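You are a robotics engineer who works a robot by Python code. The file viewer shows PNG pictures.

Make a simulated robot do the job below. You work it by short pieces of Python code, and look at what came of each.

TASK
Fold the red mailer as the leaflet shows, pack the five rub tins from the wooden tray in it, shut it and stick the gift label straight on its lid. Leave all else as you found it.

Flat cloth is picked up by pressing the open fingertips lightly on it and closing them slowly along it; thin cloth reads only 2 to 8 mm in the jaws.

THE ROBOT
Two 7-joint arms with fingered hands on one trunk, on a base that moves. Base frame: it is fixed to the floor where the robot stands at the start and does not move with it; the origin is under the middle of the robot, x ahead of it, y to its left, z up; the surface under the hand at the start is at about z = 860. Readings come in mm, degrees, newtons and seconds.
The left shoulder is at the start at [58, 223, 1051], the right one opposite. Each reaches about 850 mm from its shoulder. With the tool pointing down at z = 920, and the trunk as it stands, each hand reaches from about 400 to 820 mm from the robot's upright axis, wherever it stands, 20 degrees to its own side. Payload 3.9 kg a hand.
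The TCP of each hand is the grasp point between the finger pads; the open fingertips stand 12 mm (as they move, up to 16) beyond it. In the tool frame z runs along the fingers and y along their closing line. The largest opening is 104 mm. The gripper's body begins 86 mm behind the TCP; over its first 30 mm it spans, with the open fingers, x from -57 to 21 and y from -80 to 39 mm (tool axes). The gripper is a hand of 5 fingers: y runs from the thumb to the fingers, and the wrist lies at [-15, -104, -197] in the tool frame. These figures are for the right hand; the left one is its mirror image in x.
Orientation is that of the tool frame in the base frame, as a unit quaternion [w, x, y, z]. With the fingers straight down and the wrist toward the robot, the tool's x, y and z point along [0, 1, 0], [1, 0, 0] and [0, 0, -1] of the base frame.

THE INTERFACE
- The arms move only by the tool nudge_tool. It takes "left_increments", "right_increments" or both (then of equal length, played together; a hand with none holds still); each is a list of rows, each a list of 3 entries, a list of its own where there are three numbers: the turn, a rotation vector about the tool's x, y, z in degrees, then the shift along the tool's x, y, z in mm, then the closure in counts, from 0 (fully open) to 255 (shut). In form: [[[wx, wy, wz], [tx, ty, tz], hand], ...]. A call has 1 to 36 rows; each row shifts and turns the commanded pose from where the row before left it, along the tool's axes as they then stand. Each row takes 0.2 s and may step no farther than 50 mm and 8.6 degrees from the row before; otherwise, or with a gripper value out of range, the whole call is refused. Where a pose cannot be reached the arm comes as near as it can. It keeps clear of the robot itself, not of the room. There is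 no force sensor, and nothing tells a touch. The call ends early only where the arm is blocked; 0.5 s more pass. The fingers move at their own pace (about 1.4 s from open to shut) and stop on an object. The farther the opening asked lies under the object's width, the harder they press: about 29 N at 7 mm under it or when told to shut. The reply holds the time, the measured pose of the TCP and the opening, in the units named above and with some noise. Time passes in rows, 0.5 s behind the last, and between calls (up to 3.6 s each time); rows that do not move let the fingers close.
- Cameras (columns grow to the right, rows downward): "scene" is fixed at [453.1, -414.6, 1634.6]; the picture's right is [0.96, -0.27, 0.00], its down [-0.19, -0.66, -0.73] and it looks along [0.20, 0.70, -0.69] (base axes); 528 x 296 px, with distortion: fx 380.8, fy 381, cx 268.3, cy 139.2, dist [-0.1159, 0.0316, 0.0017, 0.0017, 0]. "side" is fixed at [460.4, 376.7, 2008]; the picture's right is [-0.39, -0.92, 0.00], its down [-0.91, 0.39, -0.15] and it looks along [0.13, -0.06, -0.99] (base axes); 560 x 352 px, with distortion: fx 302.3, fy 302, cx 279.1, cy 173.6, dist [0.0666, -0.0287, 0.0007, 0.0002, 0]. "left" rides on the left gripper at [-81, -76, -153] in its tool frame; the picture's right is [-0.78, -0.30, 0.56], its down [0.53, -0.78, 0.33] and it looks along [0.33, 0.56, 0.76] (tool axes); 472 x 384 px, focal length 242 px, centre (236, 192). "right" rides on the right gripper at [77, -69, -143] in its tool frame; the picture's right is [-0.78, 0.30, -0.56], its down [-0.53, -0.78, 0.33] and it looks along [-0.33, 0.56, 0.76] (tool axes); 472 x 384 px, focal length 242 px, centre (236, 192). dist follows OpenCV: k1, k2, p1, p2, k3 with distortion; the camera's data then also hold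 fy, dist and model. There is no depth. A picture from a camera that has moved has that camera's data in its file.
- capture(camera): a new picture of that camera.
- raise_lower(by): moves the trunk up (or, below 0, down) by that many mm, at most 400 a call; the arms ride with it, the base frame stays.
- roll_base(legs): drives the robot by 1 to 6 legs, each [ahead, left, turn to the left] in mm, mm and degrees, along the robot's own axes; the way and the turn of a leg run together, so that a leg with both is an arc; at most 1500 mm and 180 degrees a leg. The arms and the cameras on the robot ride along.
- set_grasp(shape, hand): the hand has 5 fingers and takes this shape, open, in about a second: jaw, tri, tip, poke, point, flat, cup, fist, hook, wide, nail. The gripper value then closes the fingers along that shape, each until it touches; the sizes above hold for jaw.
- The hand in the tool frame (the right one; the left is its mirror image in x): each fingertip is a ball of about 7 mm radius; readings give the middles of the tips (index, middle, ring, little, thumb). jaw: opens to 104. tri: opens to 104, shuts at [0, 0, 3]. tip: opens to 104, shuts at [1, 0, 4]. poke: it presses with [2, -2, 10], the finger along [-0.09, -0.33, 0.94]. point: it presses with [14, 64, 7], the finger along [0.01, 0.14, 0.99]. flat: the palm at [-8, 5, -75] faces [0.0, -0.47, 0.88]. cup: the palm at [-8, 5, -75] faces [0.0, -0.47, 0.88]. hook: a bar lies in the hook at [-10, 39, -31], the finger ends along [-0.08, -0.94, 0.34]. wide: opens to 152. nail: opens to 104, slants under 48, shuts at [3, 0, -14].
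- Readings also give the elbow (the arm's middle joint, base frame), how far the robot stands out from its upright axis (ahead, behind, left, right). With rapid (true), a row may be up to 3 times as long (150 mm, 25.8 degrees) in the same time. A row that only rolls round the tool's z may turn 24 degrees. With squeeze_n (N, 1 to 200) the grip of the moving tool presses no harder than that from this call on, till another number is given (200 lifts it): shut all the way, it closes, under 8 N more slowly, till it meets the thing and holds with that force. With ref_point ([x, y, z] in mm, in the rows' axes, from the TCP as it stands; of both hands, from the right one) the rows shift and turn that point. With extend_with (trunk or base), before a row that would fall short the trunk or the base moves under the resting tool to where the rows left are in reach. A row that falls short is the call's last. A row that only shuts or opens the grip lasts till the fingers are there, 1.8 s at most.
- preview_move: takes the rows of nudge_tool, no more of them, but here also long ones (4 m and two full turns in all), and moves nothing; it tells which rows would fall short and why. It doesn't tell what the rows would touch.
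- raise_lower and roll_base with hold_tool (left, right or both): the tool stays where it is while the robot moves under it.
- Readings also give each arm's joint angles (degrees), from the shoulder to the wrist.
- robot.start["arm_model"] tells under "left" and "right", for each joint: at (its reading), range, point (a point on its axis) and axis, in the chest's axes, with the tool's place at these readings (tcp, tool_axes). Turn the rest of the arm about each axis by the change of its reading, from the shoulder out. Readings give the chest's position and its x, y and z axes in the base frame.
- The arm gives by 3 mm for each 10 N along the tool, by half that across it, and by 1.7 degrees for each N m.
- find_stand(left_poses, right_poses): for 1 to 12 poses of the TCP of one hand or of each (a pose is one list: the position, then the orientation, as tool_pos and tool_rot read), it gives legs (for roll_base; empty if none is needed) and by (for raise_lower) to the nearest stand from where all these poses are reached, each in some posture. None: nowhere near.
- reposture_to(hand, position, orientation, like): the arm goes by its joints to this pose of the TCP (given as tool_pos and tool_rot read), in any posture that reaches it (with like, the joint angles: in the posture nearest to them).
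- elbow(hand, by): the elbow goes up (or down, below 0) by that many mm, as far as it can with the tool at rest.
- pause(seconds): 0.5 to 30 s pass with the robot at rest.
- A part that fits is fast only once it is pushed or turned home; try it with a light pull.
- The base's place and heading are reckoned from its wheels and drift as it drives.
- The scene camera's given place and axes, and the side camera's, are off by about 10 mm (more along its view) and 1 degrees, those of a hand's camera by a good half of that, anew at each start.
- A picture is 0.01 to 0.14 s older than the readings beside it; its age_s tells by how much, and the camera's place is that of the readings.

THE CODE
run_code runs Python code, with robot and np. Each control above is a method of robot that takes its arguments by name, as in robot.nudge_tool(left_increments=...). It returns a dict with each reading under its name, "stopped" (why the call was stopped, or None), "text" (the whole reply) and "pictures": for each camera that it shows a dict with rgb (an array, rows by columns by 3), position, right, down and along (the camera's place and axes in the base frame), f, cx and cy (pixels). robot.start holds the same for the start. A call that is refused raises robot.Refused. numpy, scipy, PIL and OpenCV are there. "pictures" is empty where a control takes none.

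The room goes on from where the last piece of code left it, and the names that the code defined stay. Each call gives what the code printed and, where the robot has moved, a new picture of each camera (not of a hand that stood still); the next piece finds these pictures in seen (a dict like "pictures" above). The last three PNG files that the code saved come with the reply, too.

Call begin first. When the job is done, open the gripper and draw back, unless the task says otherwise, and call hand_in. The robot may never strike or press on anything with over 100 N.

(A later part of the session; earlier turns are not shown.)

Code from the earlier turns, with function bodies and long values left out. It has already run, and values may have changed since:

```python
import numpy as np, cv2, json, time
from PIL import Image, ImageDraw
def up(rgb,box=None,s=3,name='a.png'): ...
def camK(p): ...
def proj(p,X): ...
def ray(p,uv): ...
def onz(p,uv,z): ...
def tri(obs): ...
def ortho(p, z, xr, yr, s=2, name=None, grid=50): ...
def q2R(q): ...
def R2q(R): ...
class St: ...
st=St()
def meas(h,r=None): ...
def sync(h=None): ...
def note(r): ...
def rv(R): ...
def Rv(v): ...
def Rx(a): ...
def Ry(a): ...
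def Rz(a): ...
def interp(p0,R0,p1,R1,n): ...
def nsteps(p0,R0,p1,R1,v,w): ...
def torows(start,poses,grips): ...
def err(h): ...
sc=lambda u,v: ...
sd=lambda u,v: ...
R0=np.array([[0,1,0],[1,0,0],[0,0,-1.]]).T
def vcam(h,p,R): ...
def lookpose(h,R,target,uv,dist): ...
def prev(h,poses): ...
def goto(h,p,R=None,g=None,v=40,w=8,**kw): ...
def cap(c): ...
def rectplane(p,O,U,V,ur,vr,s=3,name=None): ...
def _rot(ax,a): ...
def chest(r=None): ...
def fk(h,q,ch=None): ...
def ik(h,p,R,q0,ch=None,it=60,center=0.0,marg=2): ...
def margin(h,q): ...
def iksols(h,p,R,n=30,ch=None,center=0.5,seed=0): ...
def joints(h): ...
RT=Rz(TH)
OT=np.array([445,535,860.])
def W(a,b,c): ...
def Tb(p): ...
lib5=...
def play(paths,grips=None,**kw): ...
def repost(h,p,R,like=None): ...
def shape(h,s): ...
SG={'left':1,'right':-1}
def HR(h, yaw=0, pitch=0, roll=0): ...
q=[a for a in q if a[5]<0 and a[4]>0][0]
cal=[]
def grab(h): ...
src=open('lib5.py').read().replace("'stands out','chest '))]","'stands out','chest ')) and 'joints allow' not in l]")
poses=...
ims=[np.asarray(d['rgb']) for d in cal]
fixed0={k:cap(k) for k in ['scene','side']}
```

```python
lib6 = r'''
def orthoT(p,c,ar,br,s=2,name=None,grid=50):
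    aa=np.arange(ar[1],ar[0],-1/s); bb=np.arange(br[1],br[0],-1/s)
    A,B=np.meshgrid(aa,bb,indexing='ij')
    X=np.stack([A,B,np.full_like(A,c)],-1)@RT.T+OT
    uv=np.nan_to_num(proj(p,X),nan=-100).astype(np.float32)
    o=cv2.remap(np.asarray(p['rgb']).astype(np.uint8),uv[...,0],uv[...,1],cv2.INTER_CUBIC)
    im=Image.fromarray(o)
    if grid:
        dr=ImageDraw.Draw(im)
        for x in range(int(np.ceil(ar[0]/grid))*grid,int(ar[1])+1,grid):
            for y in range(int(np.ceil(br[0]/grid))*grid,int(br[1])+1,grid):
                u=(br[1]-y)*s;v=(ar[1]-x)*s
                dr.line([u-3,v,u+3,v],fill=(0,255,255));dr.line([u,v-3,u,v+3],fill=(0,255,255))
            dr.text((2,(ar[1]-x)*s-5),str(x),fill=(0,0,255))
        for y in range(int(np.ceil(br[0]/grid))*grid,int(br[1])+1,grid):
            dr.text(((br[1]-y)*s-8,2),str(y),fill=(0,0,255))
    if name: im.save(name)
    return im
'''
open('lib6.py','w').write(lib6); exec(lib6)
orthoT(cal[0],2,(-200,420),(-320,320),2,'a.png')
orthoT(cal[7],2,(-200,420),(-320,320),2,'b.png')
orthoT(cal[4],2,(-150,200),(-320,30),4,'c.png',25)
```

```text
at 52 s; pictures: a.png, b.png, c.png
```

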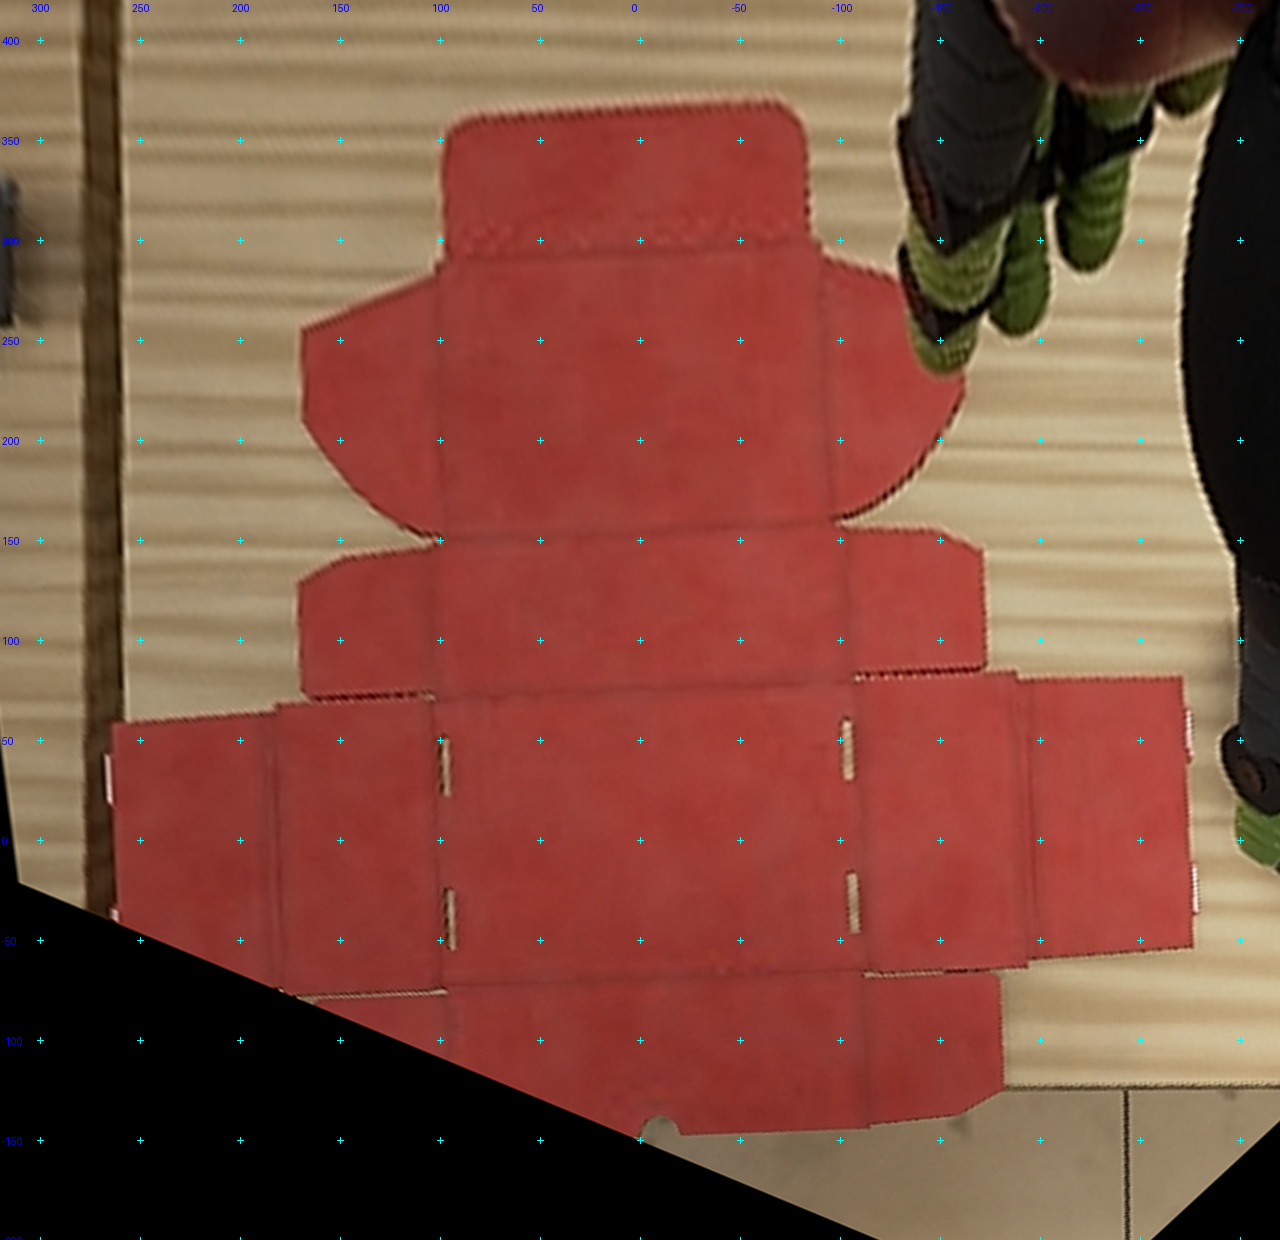

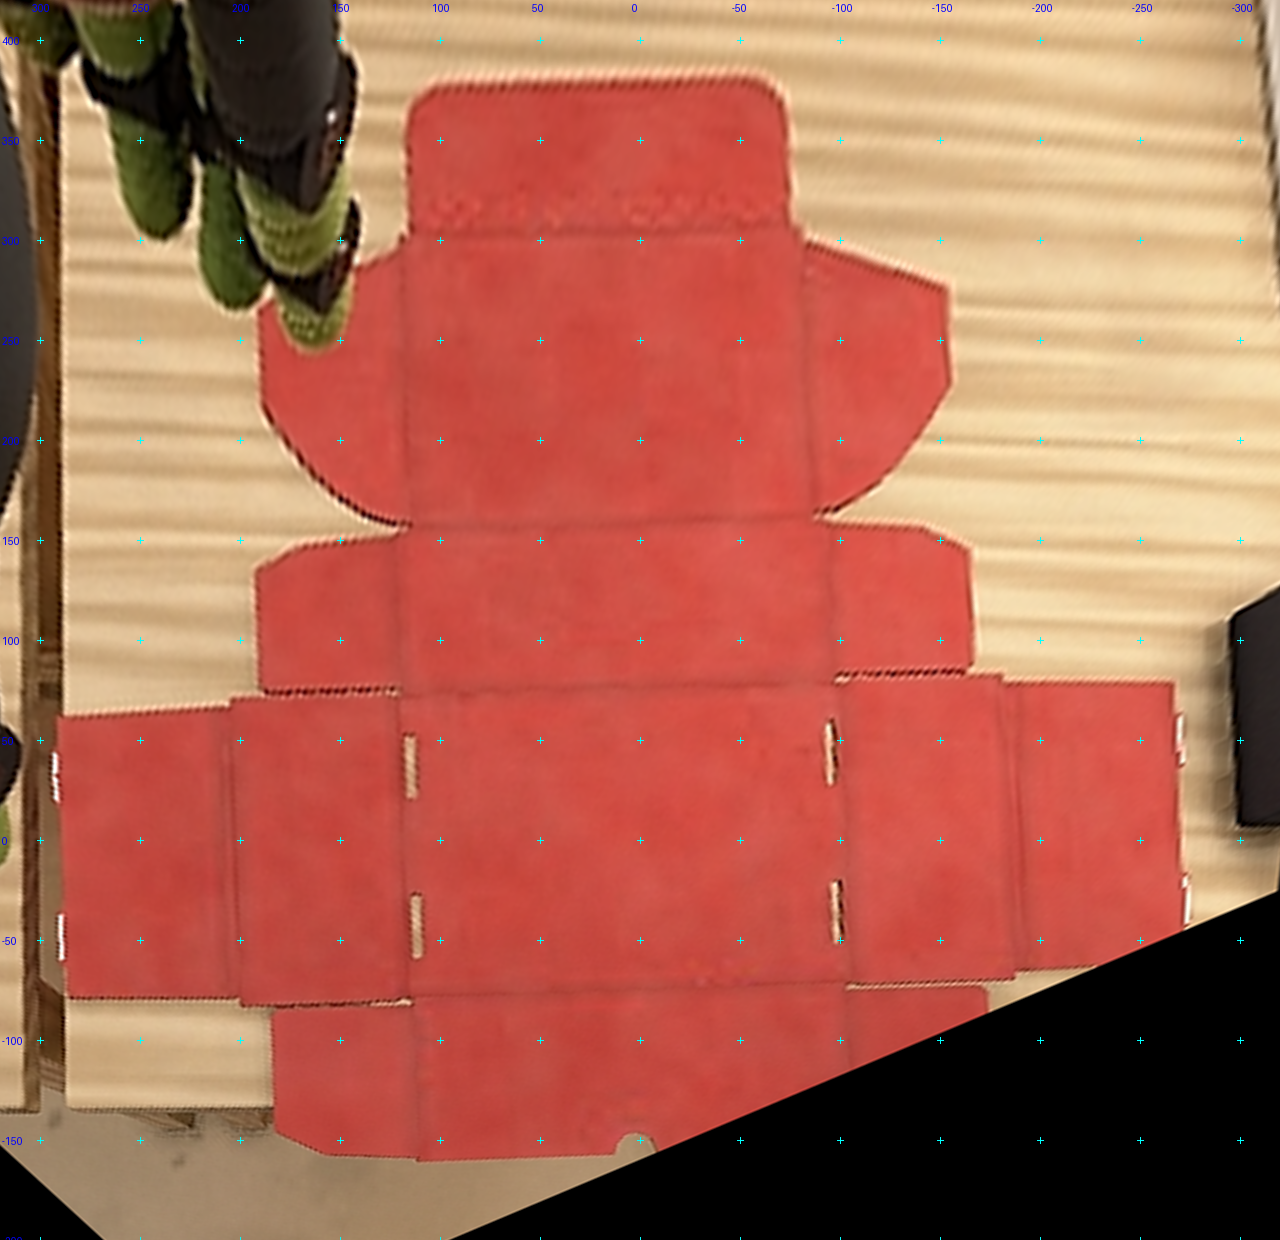

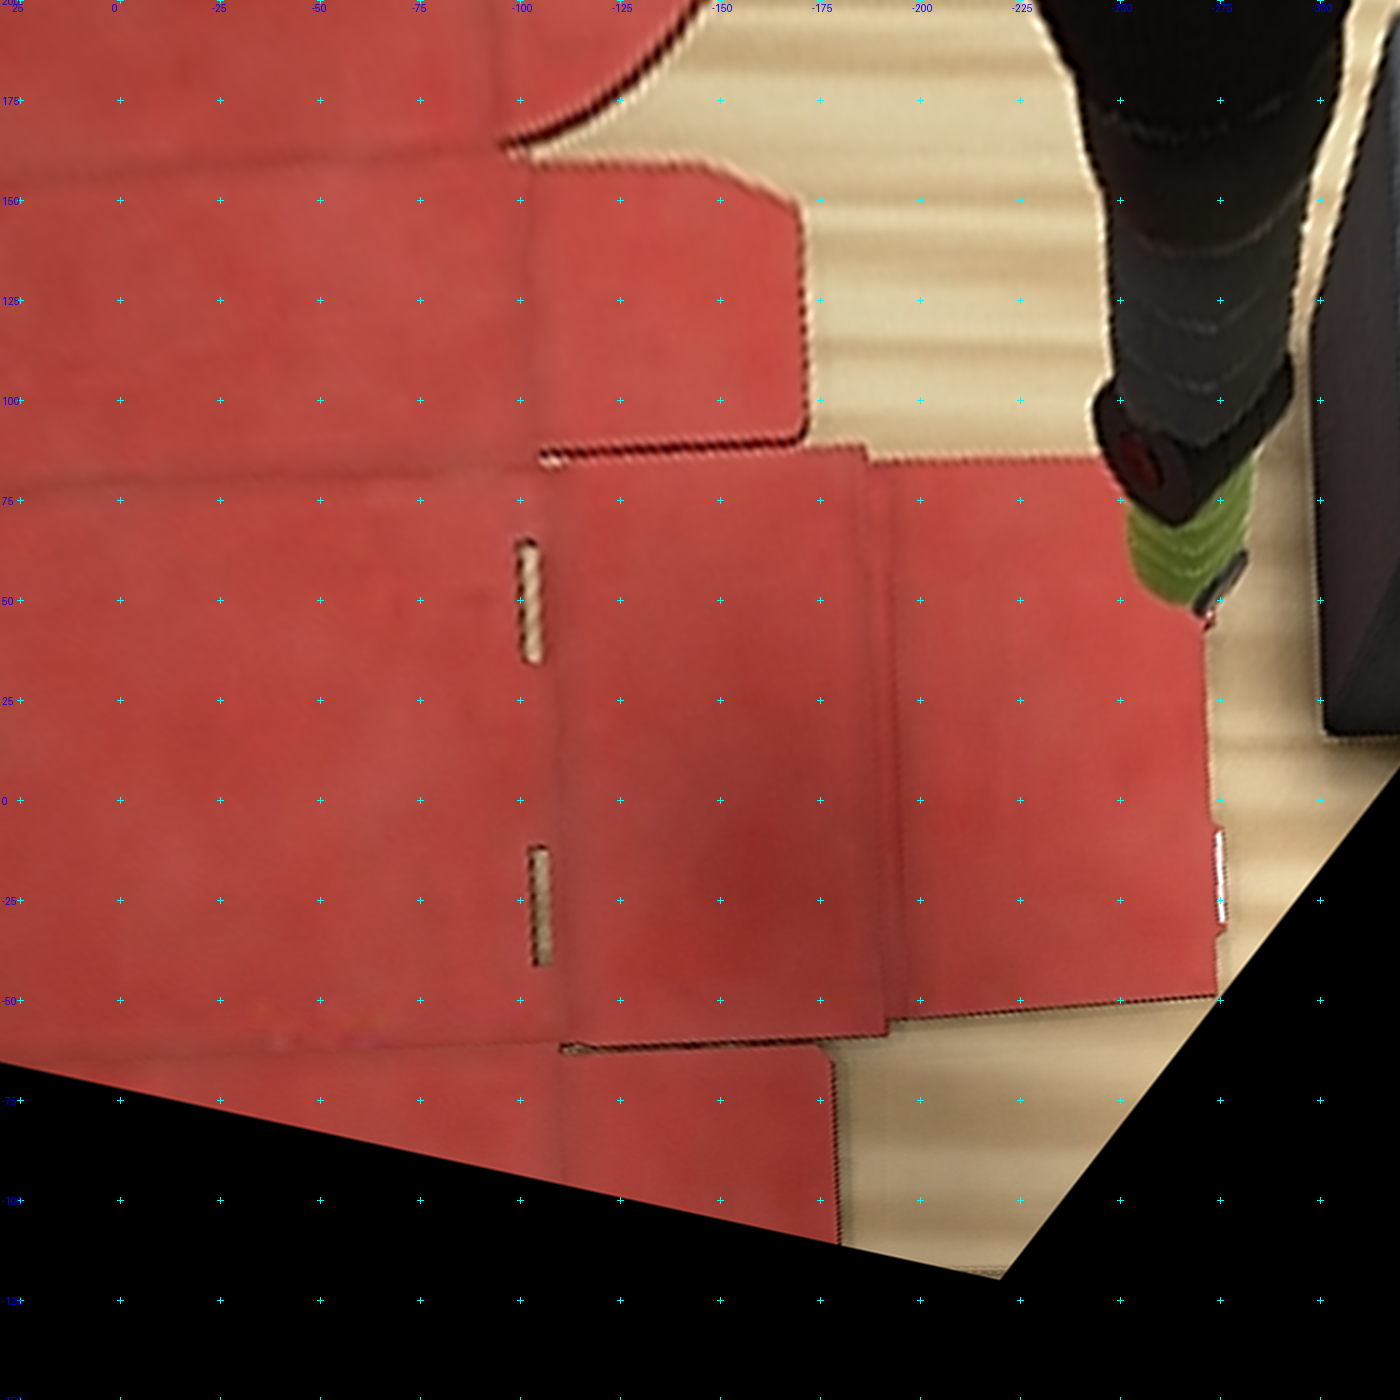

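```python
from scipy.optimize import least_squares
from scipy import ndimage as ndi
def redness(rgb):
    f=np.asarray(rgb).astype(float)+4; return (f[...,0]-f[...,1])/(f[...,0]+f[...,1])
def edgepts(p,thr=0.27,step=3):
    rgb=np.asarray(p['rgb']); r=cv2.GaussianBlur(redness(rgb),(0,0),0.7)
    big=cv2.resize(r,None,fx=3,fy=3,interpolation=cv2.INTER_CUBIC)
    m=(big>thr).astype(np.uint8)
    n,lab,stt,_=cv2.connectedComponentsWithStats(m); k=1+np.argmax(stt[1:,4]); m=(lab==k).astype(np.uint8)
    cs,_=cv2.findContours(m,cv2.RETR_LIST,cv2.CHAIN_APPROX_NONE)
    pts=np.vstack([c[::3*step,0] for c in cs if len(c)>20]).astype(float); pts=(pts+.5)/3-.5
    f=rgb.astype(float); dark=(f.max(2)<60)|(f[...,1]>f[...,0]*1.0); dark=ndi.binary_opening(dark,iterations=2); dark=ndi.binary_dilation(dark,iterations=7)
    H,Wd=r.shape; ii=np.clip(pts.round().astype(int),0,[Wd-1,H-1])
    ok=(pts[:,0]>3)&(pts[:,0]<Wd-4)&(pts[:,1]>3)&(pts[:,1]<H-4)&~dark[ii[:,1],ii[:,0]]
    return pts[ok]
half0=np.array([[-155,12],[-155,106],[-153,150],[-142,175],[-78,175],[-73,176],[-73,189],[-69.5,189.5],[-68,273],[68,273],[69.5,189.5],[73,189],[73,176],[78,175],[142,175],[153,150],[155,104],[157,100],[164,118],[178,137],[196,154],[218,168],[266,168],[293,99],[297,94],[352,94],[363,88],[368,76]],float)
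slot0=np.array([39,15.5,103,2.5])
def segs(half,slot):
    poly=np.vstack([half,(half*[1,-1])[::-1]]); A=[poly];B=[np.roll(poly,-1,0)]
    for sa in (1,-1):
        for sb in (1,-1):
            q=np.array([[slot[0]-slot[1],slot[2]-slot[3]],[slot[0]+slot[1],slot[2]-slot[3]],[slot[0]+slot[1],slot[2]+slot[3]],[slot[0]-slot[1],slot[2]+slot[3]]])*[sa,sb]
            A.append(q);B.append(np.roll(q,-1,0))
    return np.vstack(A),np.vstack(B)
views=cal+[dict(fixed0['scene'],h='scene'),dict(fixed0['side'],h='side')]
for d in views: d['pts']=edgepts(d)
def camcorr(d,x):
    K,dd,R,c=camK(d); R2=Rv(x[3:6]).T@R; c2=c+R.T@x[:3]
    o=dict(d); o['position']=c2;o['right'],o['down'],o['along']=R2; return o
names=['left','right','scene','side']; nv=len(cal)
def unpack(x):
    return {n:x[6*i:6*i+6] for i,n in enumerate(names)},x[24:28],half0+x[28:28+half0.size].reshape(-1,2),slot0+x[28+half0.size:32+half0.size],x[32+half0.size:].reshape(nv,6)
def toblank(x):
    cc,bp,half,slot,pv=unpack(x); out=[]
    for i,d in enumerate(views):
        o=camcorr(d,cc[d['h']]+(pv[i] if i<nv else 0))
        X=onz(o,d['pts'],860+bp[3]); Y=(Tb(X)[:,:2]-bp[:2])@Rz(bp[2])[:2,:2]
        sc=np.linalg.norm(X-o['position'],axis=1)**2/(o['position'][2]-860)/o['f']
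        out.append((Y,sc))
    return np.vstack([a for a,b in out]),np.concatenate([b for a,b in out])
def assoc(Y,half,slot):
    A,B=segs(half,slot); D=B-A; t=np.clip(((Y[:,None]-A)*D).sum(2)/(D*D).sum(1),0,1)
    dist=np.linalg.norm(Y[:,None]-A-t[...,None]*D,axis=2); return dist.argmin(1),dist.min(1)
x=np.zeros(32+half0.size+6*nv); x[24:28]=[3,0,2,2]
sig=np.r_[[6]*3,[.7]*3,[6]*3,[.7]*3,[15]*3,[1.2]*3,[15]*3,[1.2]*3,[50,50,5,10],[3]*half0.size,[2]*4,np.tile([.6,.6,.6,.15,.15,.15],nv)]
x0=x.copy()
for gate in [18,12,8,6,4,3,3]:
    cc,bp,half,slot,pv=unpack(x); Y,sc=toblank(x); idx,dist=assoc(Y,half,slot); ok=dist<gate*np.maximum(1,sc/2)
    def res(x):
        cc,bp,half,slot,pv=unpack(x); Y,sc=toblank(x); A,B=segs(half,slot); D=(B-A)[idx]; D/=np.linalg.norm(D,axis=1,keepdims=True)
        e=((Y-A[idx])[:,0]*D[:,1]-(Y-A[idx])[:,1]*D[:,0])/sc
        return np.r_[e[ok]/1.5,(x-x0)/sig]
    x=least_squares(res,x,loss='soft_l1',max_nfev=6,x_scale=sig).x
    print(gate,ok.sum(),len(ok),np.median(dist))
cc,bp,half,slot,pv=unpack(x); print(cc,bp,half.round(1).tolist(),slot,pv.std(0))
Y,sc=toblank(x); im=Image.new('RGB',(1280,1200),'white'); dr=ImageDraw.Draw(im)
for a,b in Y: dr.point(((320-b)*2,(400-a)*2),fill=(255,0,0))
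for A,B in zip(*segs(half,slot)): dr.line([(320-A[1])*2,(400-A[0])*2,(320-B[1])*2,(400-B[0])*2],fill=(0,0,255))
im.save('a.png')
```

```text
18 4347 4697 5.463477437267784
12 4344 4697 0.8048053792881654
8 4308 4697 0.4825861326621201
6 4263 4697 0.45484893412185556
4 4229 4697 0.43642307015210235
3 4208 4697 0.41248361921488425
3 4210 4697 0.4006905729216612
{'left': array([ 6.43,  0.39,  6.11,  0.59,  0.3 , -0.08]), 'right': array([ -2.26,   2.05, -15.21,   0.07,   0.14,   0.65]), 'scene': array([-3.93, -6.36, 12.67, -0.3 , -0.61, -0.11]), 'side': array([-9.15,  1.23, 19.37, -0.25, -0.3 , -0.53])} [ 0.02  1.4   1.72 -0.85] [[-155.6, 12.0], [-155.2, 103.6], [-150.6, 150.9], [-139.6, 178.0], [-75.2, 176.8], [-76.3, 175.2], [-75.7, 191.4], [-72.1, 192.5], [-68.9, 277.4], [69.0, 277.5], [71.9, 190.9], [75.4, 191.5], [76.0, 176.4], [76.0, 176.5], [138.1, 177.3], [150.2, 152.1], [153.6, 107.8], [157.1, 101.9], [162.0, 119.1], [176.2, 138.5], [195.1, 154.7], [218.6, 170.4], [268.5, 170.5], [293.5, 101.4], [302.9, 94.3], [352.4, 94.2], [365.9, 90.7], [375.1, 77.4]] [ 39.47  14.95 103.76   2.23] [0.52 0.31 0.63 0.09 0.12 0.05]
at 52 s; pictures: a.png
```

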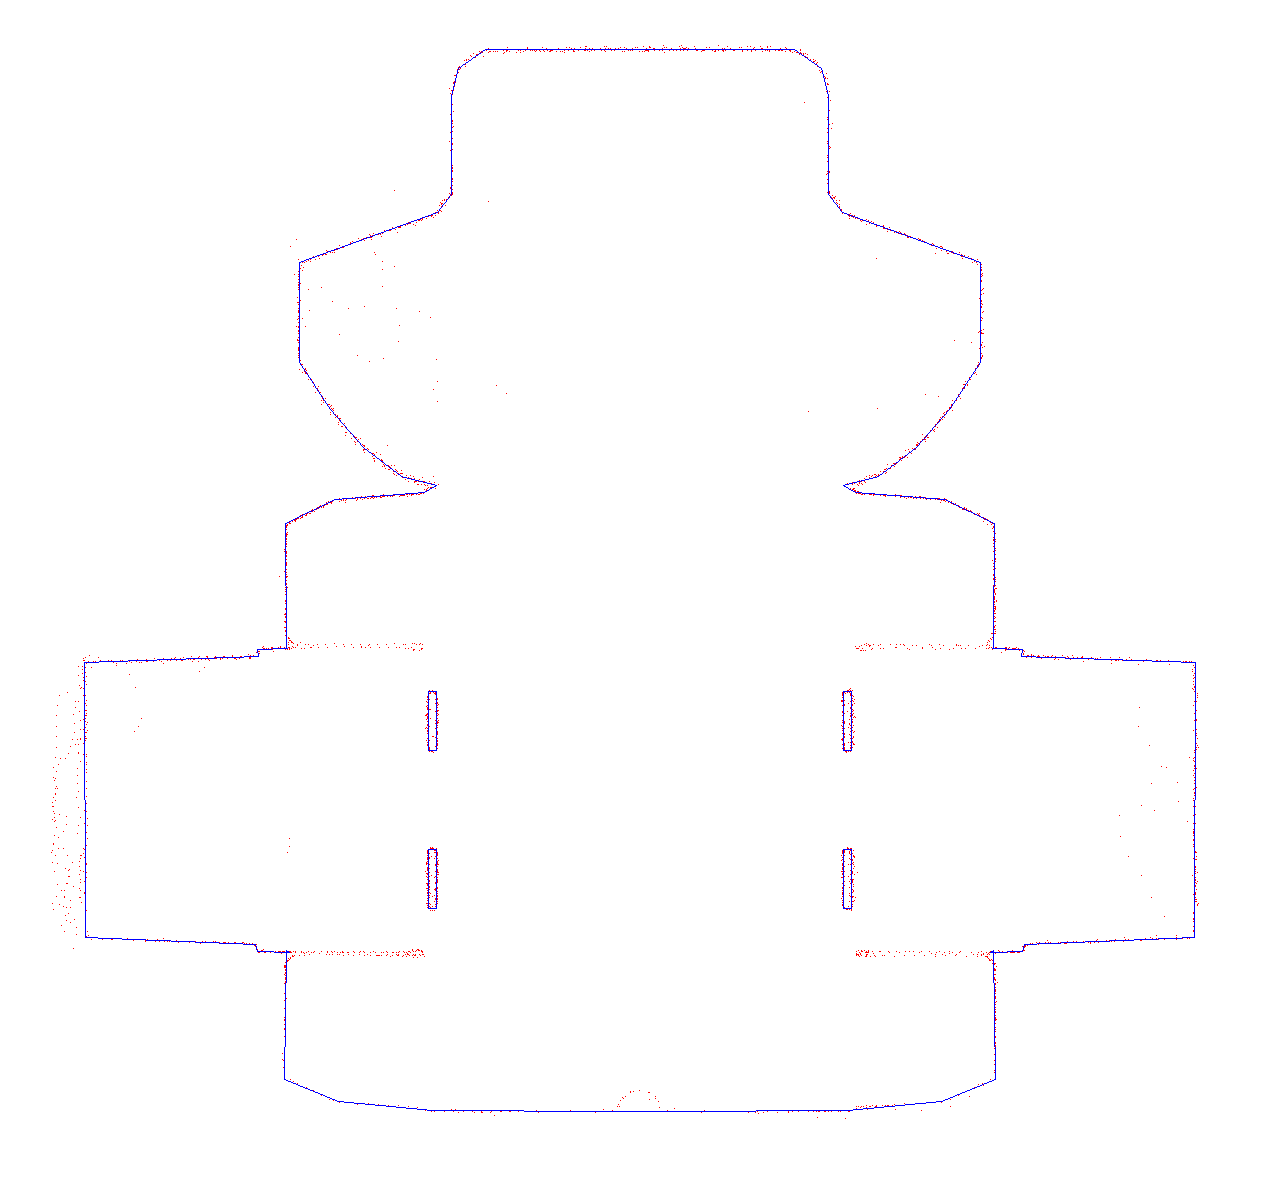

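```python
CC={k:v.copy() for k,v in cc.items()}; BP=bp.copy(); HALF=half.copy()
import pickle; pickle.dump((CC,BP,HALF),open('cal.pkl','wb'))
def rawcap(c): return robot.capture(camera=c)['pictures'][c]
def cap(c):
    d=camcorr(rawcap(c),CC[c]); d['h']=c; return d
def tips(h,r=None):
    r=r or st.last; p,R=meas(h,r); return np.array(r[h+'_fingertips'])@R.T+p
def mark(p,X,s=3,name=None,im=None,col=(0,255,255),rad=None):
    im=im or Image.fromarray(np.asarray(p['rgb']).astype(np.uint8)).resize((p['rgb'].shape[1]*s,p['rgb'].shape[0]*s),Image.LANCZOS)
    dr=ImageDraw.Draw(im); X=np.asarray(X).reshape(-1,3)
    for (u,v),x in zip(proj(p,X),X):
        if np.isnan(u): continue
        r=3 if rad is None else rad*p['f']/((x-p['position'])@p['along'])*s
        u=(u+.5)*s;v=(v+.5)*s; dr.ellipse([u-r,v-r,u+r,v+r],outline=col)
    if name: im.save(name)
    return im
a=mark(cap('left'),tips('left'),3,rad=7).crop((400,400,900,1050)); b=mark(cap('right'),tips('right'),3,rad=7).crop((500,400,1000,1050))
im=Image.new('RGB',(1000,650)); im.paste(a,(0,0)); im.paste(b,(500,0)); im.save('a.png')
s=3; aa=np.arange(390,-170,-1/s); bb=np.arange(290,-290,-1/s); A,B=np.meshgrid(aa,bb,indexing='ij')
X=(np.stack([A,B,0*A],-1)@Rz(bp[2]).T+[bp[0],bp[1],bp[3]])@RT.T+OT
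stack=[]
for i,d in enumerate(cal):
    o=camcorr(d,cc[d['h']]+pv[i]); uv=np.nan_to_num(proj(o,X),nan=-100).astype(np.float32)
    g=np.asarray(d['rgb']).astype(np.float32); hp=(g[...,0]+5)/(cv2.GaussianBlur(g[...,0],(0,0),5)+5); hp[redness(g)<0.3]=np.nan
    stack.append(cv2.remap(hp,uv[...,0],uv[...,1],cv2.INTER_LINEAR,borderValue=np.nan))
import warnings; warnings.simplefilter('ignore')
M=np.nanmedian(stack,0); Image.fromarray(np.clip(np.nan_to_num((M-1)*1500+160),0,255).astype(np.uint8)).save('b.png')
from scipy.signal import find_peaks
def prof(v,ax):
    v=np.nan_to_num(v,nan=1); pk,_=find_peaks(-v,prominence=0.02); return ax[pk].round(1)
print('a creases',prof(np.nanmean(M[:,(abs(bb)<80)],1),aa))
for lo,hi in [(-15,15),(-135,-90),(90,135),(220,260)]: print(lo,hi,prof(np.nanmean(M[(aa>lo)&(aa<hi)],0),bb))
```

```text
a creases [ 386.7  375.   301.3  156.3  124.7   75.3   50.3  -74.3 -126.  -157. ]
-15 15 [ 280.   247.   198.7  192.   165.3  110.  -110.7 -163.3 -192.  -197.7 -221.3 -277. ]
-135 -90 [ 178.3  177.   106.7  -86.  -107.3 -177.3]
90 135 [ 256.3  249.3  245.   222.   210.7  177.   108.   -43.7 -106.7 -177.3 -269.  -281. ]
220 260 [ 187.   170.3   99.7  -99.7 -170.7 -185.7 -190.3 -193.  -206.  -208.7 -231.3 -240.3 -243.3 -246.3 -251.  -255. ]
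at 52 s; pictures: a.png, b.png
```

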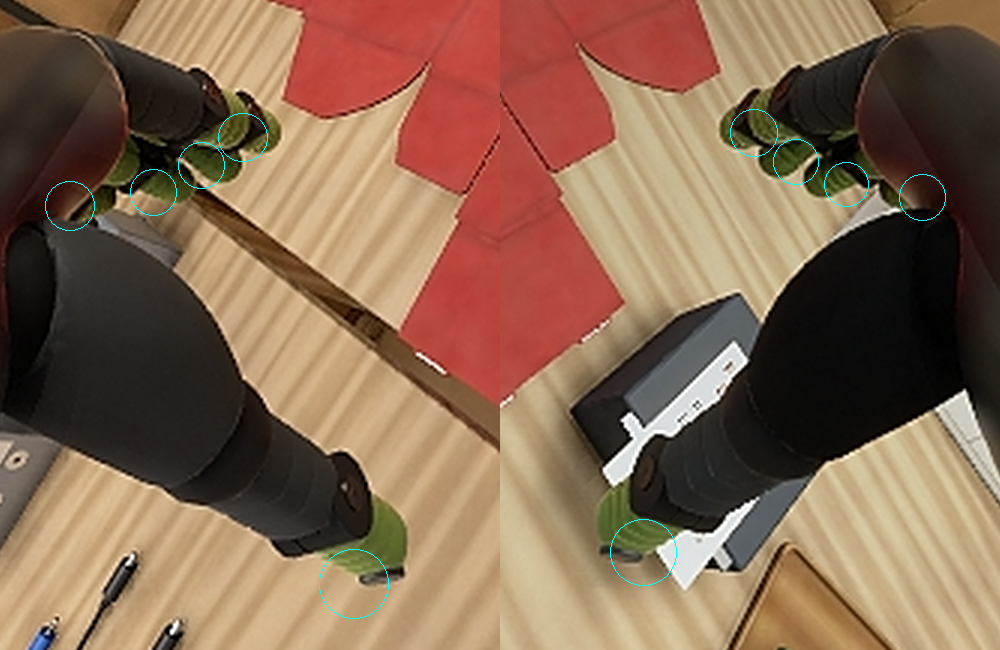

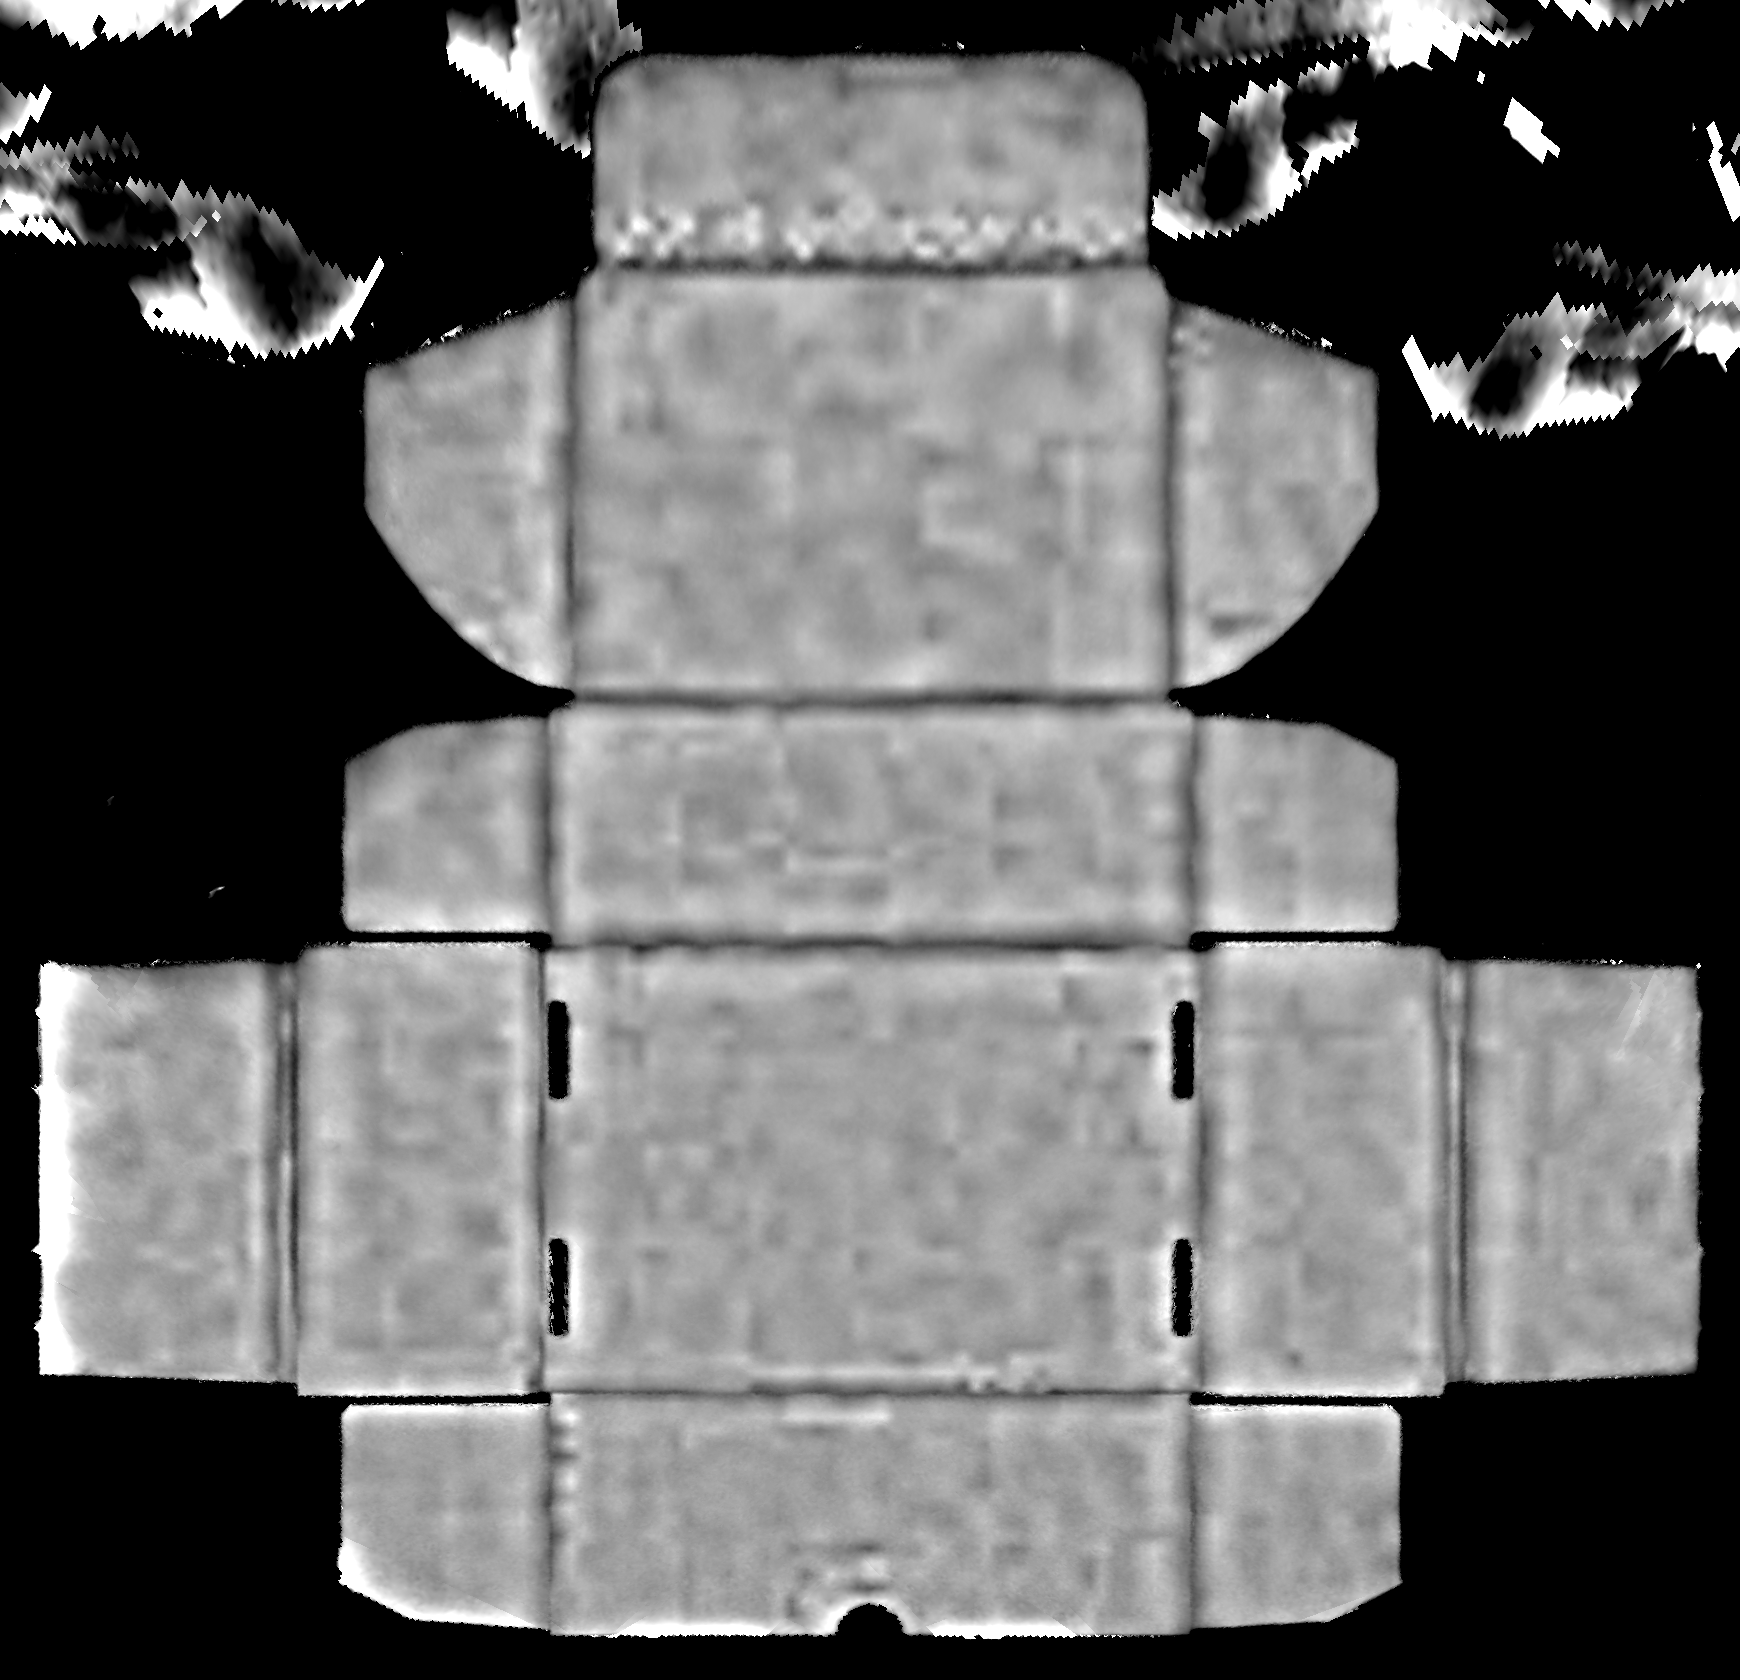

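```python
def track(h,poses,q=None,ch=None):
    q=joints(h) if q is None else q; worst=0;mm=99;Q=[]
    for p,R in poses:
        q,a,b=ik(h,p,R,q,ch,center=0.3,it=16); worst=max(worst,a,b*3); mm=min(mm,margin(h,q)); Q.append(q)
    return worst,mm,q
def path(h,p,R=None,v=40,w=8,start=None):
    p0,Q0=start or st.cmd[h]; R=Q0 if R is None else R; p=np.asarray(p,float)
    return interp(p0,Q0,p,R,nsteps(p0,Q0,p,R,v,w))
pr,Rr=W(-40,-160,220),HR('right',0)
tgt=pr+Rr@[0,0,-70]
Rl=HR('left',70,50); pl=lookpose('left',Rl,tgt,(340,190),330)
print(Tb(pl),Tb(vcam('left',pl,Rl)['position']),track('left',path('left',pl,Rl)),track('right',path('right',pr,Rr)))
print(prev('left',[(pl,Rl)]))
```

```text
[-12.94   9.22 345.02] [-146.74  137.96  383.4 ] (np.float64(0.00870248442157245), 44.66084197165955, array([ 72.7 ,  21.93, -36.65,  81.31, 100.25, -50.41, -31.93])) (np.float64(0.0022046017802013046), 34.61261529652492, array([104.57,  43.88, -85.38,  99.16,  69.79, -80.39,  56.32]))
every row is in reach
left fingertips at the last pose, as now bent (base frame): [[449.0, 505.0, 1248.0], [463.0, 514.0, 1248.0], [475.0, 526.0, 1251.0], [477.0, 548.0, 1261.0], [408.0, 569.0, 1159.0]]
at 52 s; pictures: scene, side
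```

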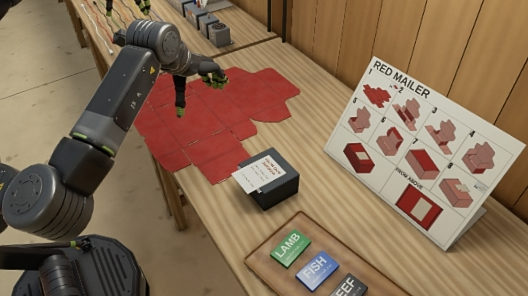

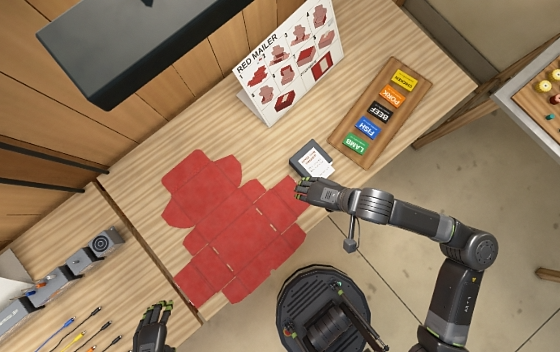

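```python
pr,Rr=W(-40,-200,240),HR('right',0)
tgt=pr+Rr@[0,0,-60]
Rl=HR('left',85,60); pl=lookpose('left',Rl,tgt,(335,190),320)
print(Tb(pl),track('left',path('left',pl,Rl))[:2])
goto('right',pr,Rr); goto('left',pl,Rl)
shots={}
def shot(n):
    p=cap('left'); shots[n]=(p,meas('right'),np.array(st.last['right_fingertips']))
    im=rectplane(p,pr,Rr[:,1],-Rr[:,2],(-140,130),(-30,230),1.7); dr=ImageDraw.Draw(im)
    for y in range(-100,101,50):
        for z in range(0,201,50):
            u=(y+140)*1.7;v=(230-z)*1.7; dr.line([u-3,v,u+3,v],fill=(0,255,255));dr.line([u,v-3,u,v+3],fill=(0,255,255))
    dr.text((5,5),n,fill=(255,255,0)); return np.asarray(im)
L=[shot('jaw')]
goto('right',pr,Rr,255); L.append(shot('jaw shut')); print(st.last['right_fingertips'])
for n in ['point','poke','flat','hook','tip','nail']:
    shape('right',n); L.append(shot(n))
    if n in('tip','hook'): goto('right',pr,Rr,255); L.append(shot(n+' shut')); print(st.last['right_fingertips'])
goto('right',pr,Rr,170); L.append(shot('nail170')); print(st.last['right_fingertips'])
goto('right',pr,Rr,255); L.append(shot('nail255')); print(st.last['right_fingertips'])
Image.fromarray(np.vstack([np.hstack(L[i:i+4]) for i in (0,4,8)])).save('a.png')
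```

```text
[ 25.37 -46.31 324.06] (np.float64(0.010137881654838329), 23.595513016309706)
right at [ 465.9  331.5 1099.8] err [-1.45 -0.77 -0.2 ] [-0.09 -0.51 -0.1 ] w 103.7
left at [ 483.8  499.4 1184.4] err [0.62 0.87 0.34] [ 0.15  0.15 -0.03] w 103.9
right at [ 465.8  329.8 1100.1] err [-1.55 -2.47  0.1 ] [-0.02 -0.41  0.13] w 0.1
[[6.7, 3.0, 3.7], [-11.8, 1.2, 3.6], [-26.8, 4.4, 0.1], [-41.6, 5.1, -12.1], [-2.4, 2.1, 0.1]]
right point [[14.3, 67.6, -1.7], [-9.7, -8.6, -55.6], [-25.5, -9.8, -55.7], [-38.8, -9.6, -61.0], [18.1, 32.6, -26.4]] 0.1
right poke [[1.0, 6.1, 5.2], [-9.6, -3.7, -44.5], [-24.7, -6.2, -47.5], [-38.4, -8.5, -56.5], [11.9, 0.7, -39.1]] 0.1
right flat [[9.9, 94.3, -22.0], [-10.7, 99.2, -13.4], [-32.0, 88.7, -15.0], [-55.6, 65.5, -27.0], [44.4, 54.0, -44.4]] 95.9
right hook [[8.4, 34.9, -15.8], [-10.0, 38.7, -10.7], [-29.3, 33.8, -15.2], [-47.6, 25.6, -28.1], [48.6, 49.1, -42.1]] 39.8
right at [ 465.7  329.9 1100. ] err [-1.65 -2.37  0.  ] [-0.09 -0.51  0.06] w 3.4
[[7.4, 3.1, -52.3], [-10.7, 3.4, -49.2], [-26.7, 0.8, -52.4], [-43.8, -1.6, -58.6], [43.6, 50.3, -42.8]]
right tip [[0.5, 52.1, 2.9], [-9.2, -3.6, -47.3], [-25.1, -7.1, -55.9], [-38.6, -8.0, -60.2], [8.8, -53.1, 3.9]] 95.3
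right at [ 465.7  329.9 1100. ] err [-1.65 -2.37  0.  ] [-0.09 -0.51  0.06] w 0.0
[[2.3, 3.4, 3.6], [-8.9, -3.3, -47.7], [-25.1, -7.1, -55.9], [-36.9, -7.8, -62.1], [0.3, -7.2, 4.3]]
right nail [[-0.3, 51.6, 5.3], [-10.1, -3.9, -47.2], [-24.8, -7.4, -58.6], [-36.0, -8.7, -63.4], [-2.1, -54.5, 2.7]] 96.2
right at [ 465.7  329.9 1100. ] err [-1.65 -2.37  0.  ] [-0.09 -0.51  0.06] w 33.9
[[2.2, 24.0, -14.4], [-8.8, -4.4, -47.5], [-25.5, -8.4, -55.9], [-35.5, -8.6, -62.3], [1.8, -25.0, -15.1]]
right at [ 465.7  329.9 1100. ] err [-1.65 -2.37  0.  ] [-0.09 -0.51  0.06] w 0.0
[[4.0, 3.9, -13.2], [-8.2, -4.5, -46.2], [-25.5, -7.2, -54.8], [-35.5, -8.6, -62.3], [2.0, -6.9, -14.6]]
at 78 s; pictures: scene, right, left, side, a.png
```

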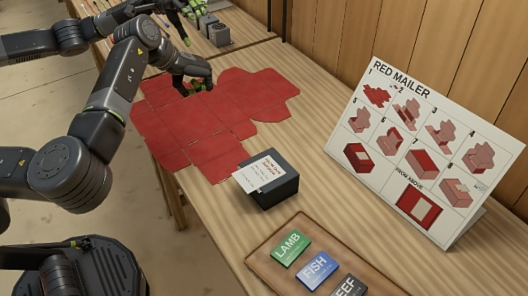

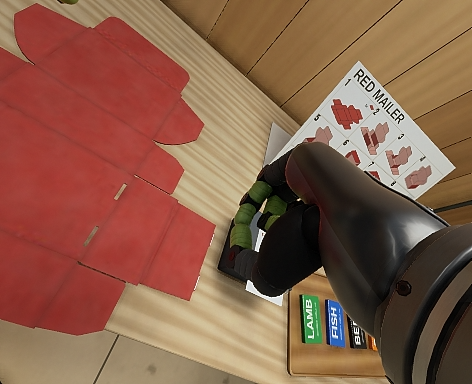

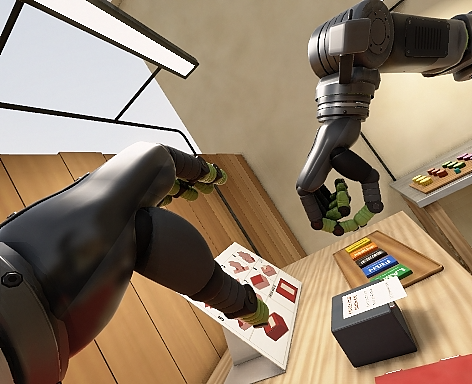

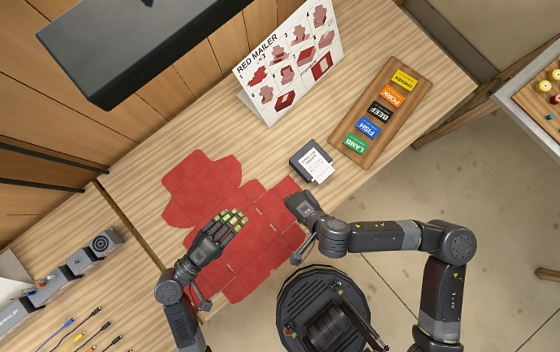

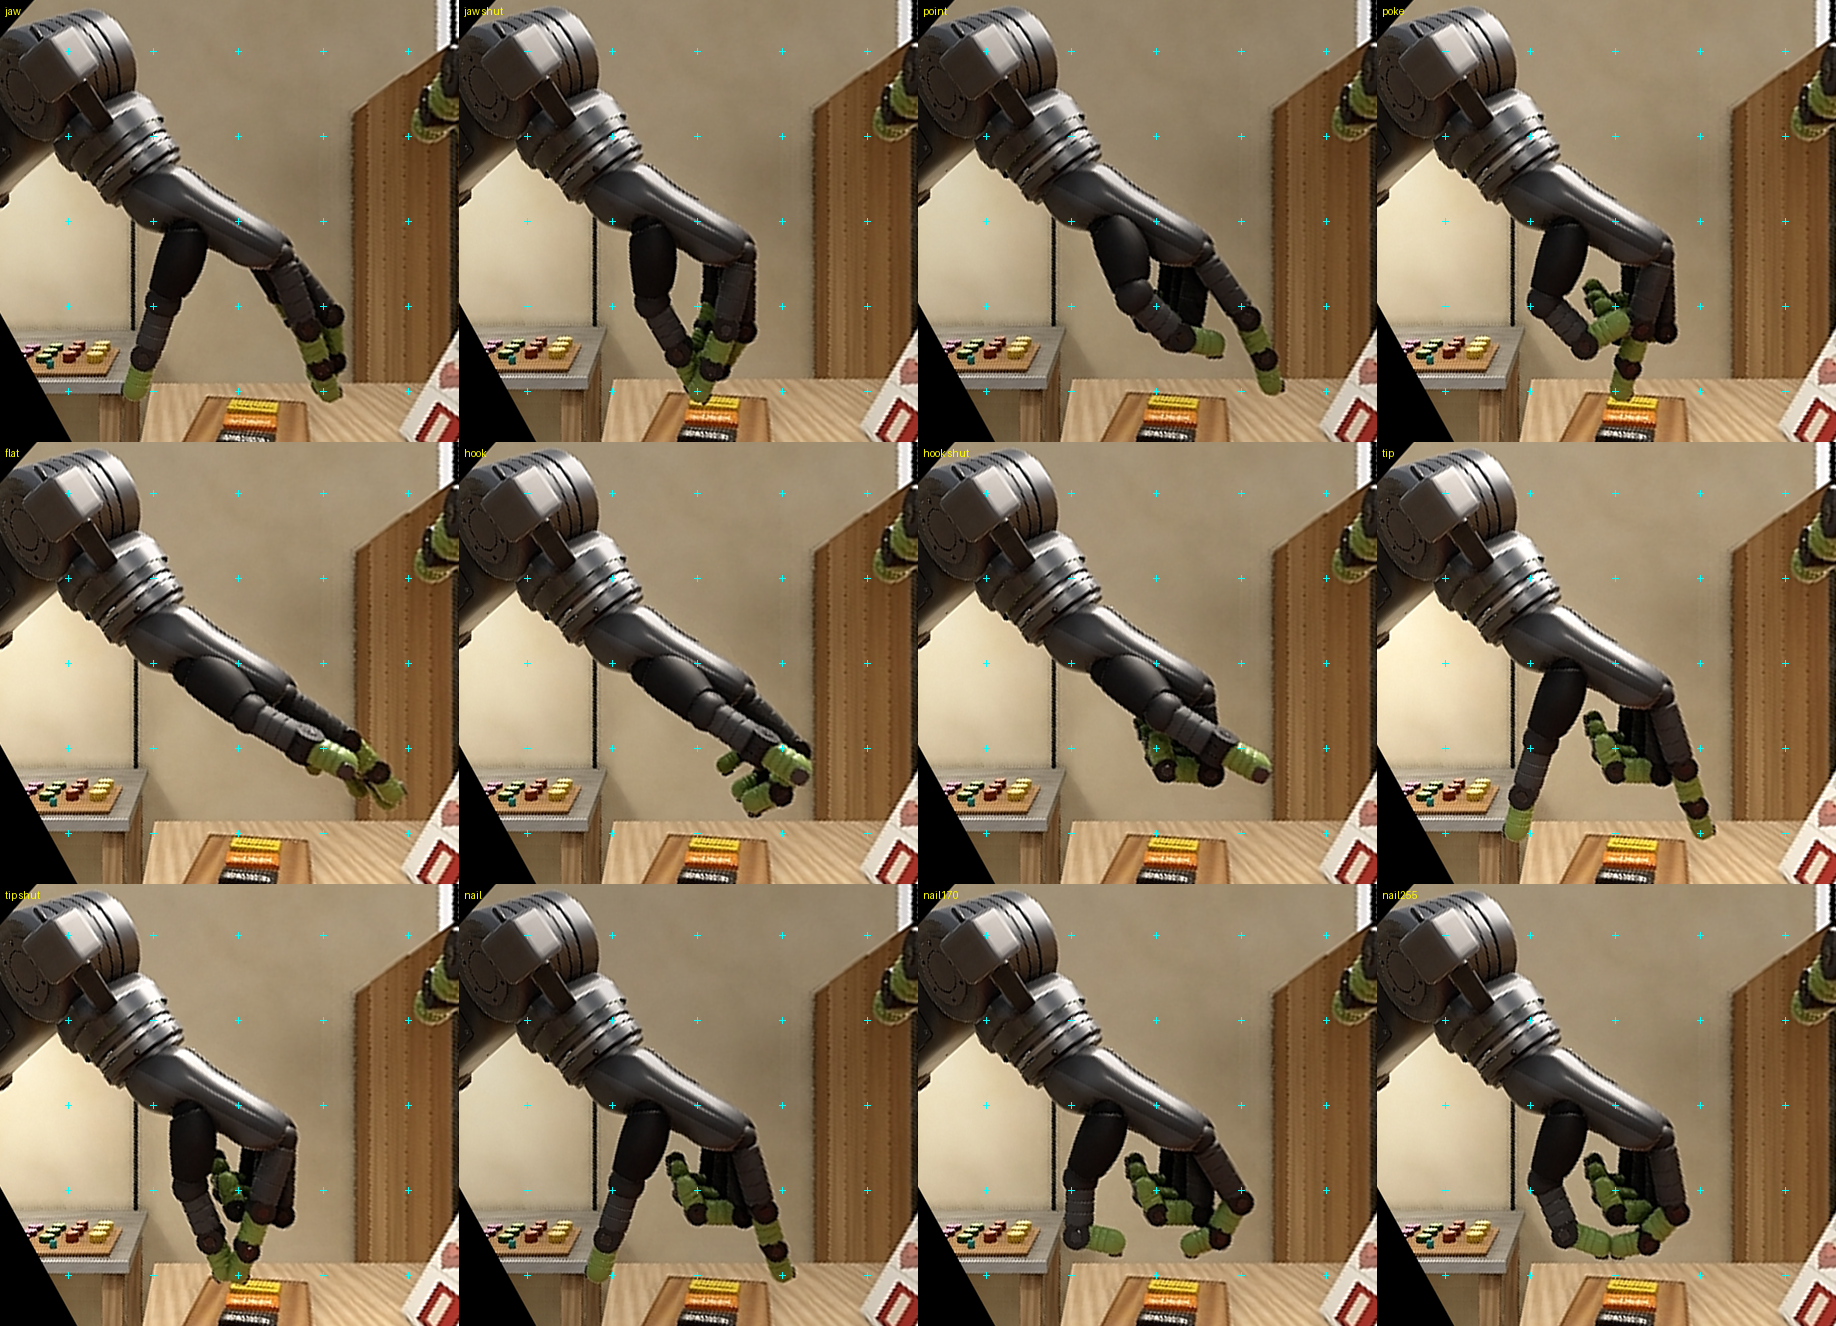

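```python
lib7 = r'''
class Box: pass
bx=Box(); bx.o=W(BP[0],BP[1],0); bx.R=RT@Rz(BP[2])
def B(a,b,c): return bx.o+bx.R@np.array([a,b,c],float)
def Bb(p): return (np.asarray(p,float)-bx.o)@bx.R
def BR(h,yaw=0,pitch=0,roll=0):
    s=SG[h]; return bx.R@Rz(-s*yaw)@Ry(-pitch)@Rx(-s*roll)@R0
def mir(h,v):
    v=np.array(v,float); 
    if h=='left': v[...,0]*=-1
    return v
def wait(t=0.5): return note(robot.pause(seconds=t))
def descend(h,step=1,n=14,d=(0,0,-1),lim=1.6):
    d=np.array(d,float); wait(); e0=err(h)[0]; f0=np.array(st.last[h+'_fingertips'])
    for i in range(n):
        p,R=st.cmd[h]; play({h:[(p+d*step,R)]*2}); e=err(h)[0]-e0; f=np.array(st.last[h+'_fingertips'])-f0
        print(i,'cmd',Bb(st.cmd[h][0]),'e',e,'tipz',Bb(tips(h))[[0,1,4],2],'df',f[0],f[4])
        if -e@d>lim or np.abs(f).max()>3: break
'''
open('lib7.py','w').write(lib7); exec(lib7)
goto('left',B(0,150,280),BR('left',70,10))
shape('right','point')
goto('right',B(-150,-250,240),BR('right',20,15))
shape('left','tip')
goto('left',B(5,20,60),BR('left',80),g=80)
goto('left',B(5,20,20))
print(st.last['left_fingertips'])
for i in range(3): wait(); print(meas('left')[0],st.last['left_tool_rot'])
descend('left',1.5,10)
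```

```text
left at [ 394.5  678.9 1140.4] err [-0.47  1.    0.4 ] [ 0.06  0.18 -0.02] w 103.9
right point [[14.1, 67.1, -1.8], [-10.0, -7.7, -53.9], [-25.6, -9.7, -58.1], [-38.2, -11.4, -59.7], [19.8, 33.5, -26.0]] 0.0
right at [ 385.4  249.3 1101.5] err [-0.36 -1.5   1.5 ] [-0.03 -0.37 -0.16] w 0.0
left tip [[-0.8, 58.0, 2.2], [8.9, -2.9, -46.4], [24.9, -6.5, -53.3], [37.1, -8.8, -56.2], [0.6, -59.4, 1.0]] 97.7
left at [441.7 555.9 919.4] err [-1.   -0.97 -0.6 ] [ 0.06 -0.22  0.45] w 73.2
left at [441.2 554.1 878.8] err [-1.5  -2.77 -1.2 ] [ 0.03 -0.11 -0.14] w 73.2
[[-0.1, 42.9, 4.4], [8.3, -3.2, -47.0], [24.8, -6.8, -55.0], [36.4, -8.1, -61.6], [0.1, -44.8, 2.6]]
[441.3 554.5 878.8] [0.0, 0.968, 0.252, 0.001]
[441.3 554.4 878.9] [0.0, 0.968, 0.252, 0.001]
[441.3 554.4 878.9] [0.0, 0.968, 0.252, 0.001]
0 cmd [ 5.  20.  18.5] e [1.9 2.  1.4] tipz [14.42 65.81 16.18] df [0. 0. 0.] [0. 0. 0.]
1 cmd [ 5. 20. 17.] e [ 2.2 -0.5  2.5] tipz [14.02 65.41 15.78] df [0. 0. 0.] [0. 0. 0.]
at 92 s; pictures: scene, right, left, side
```

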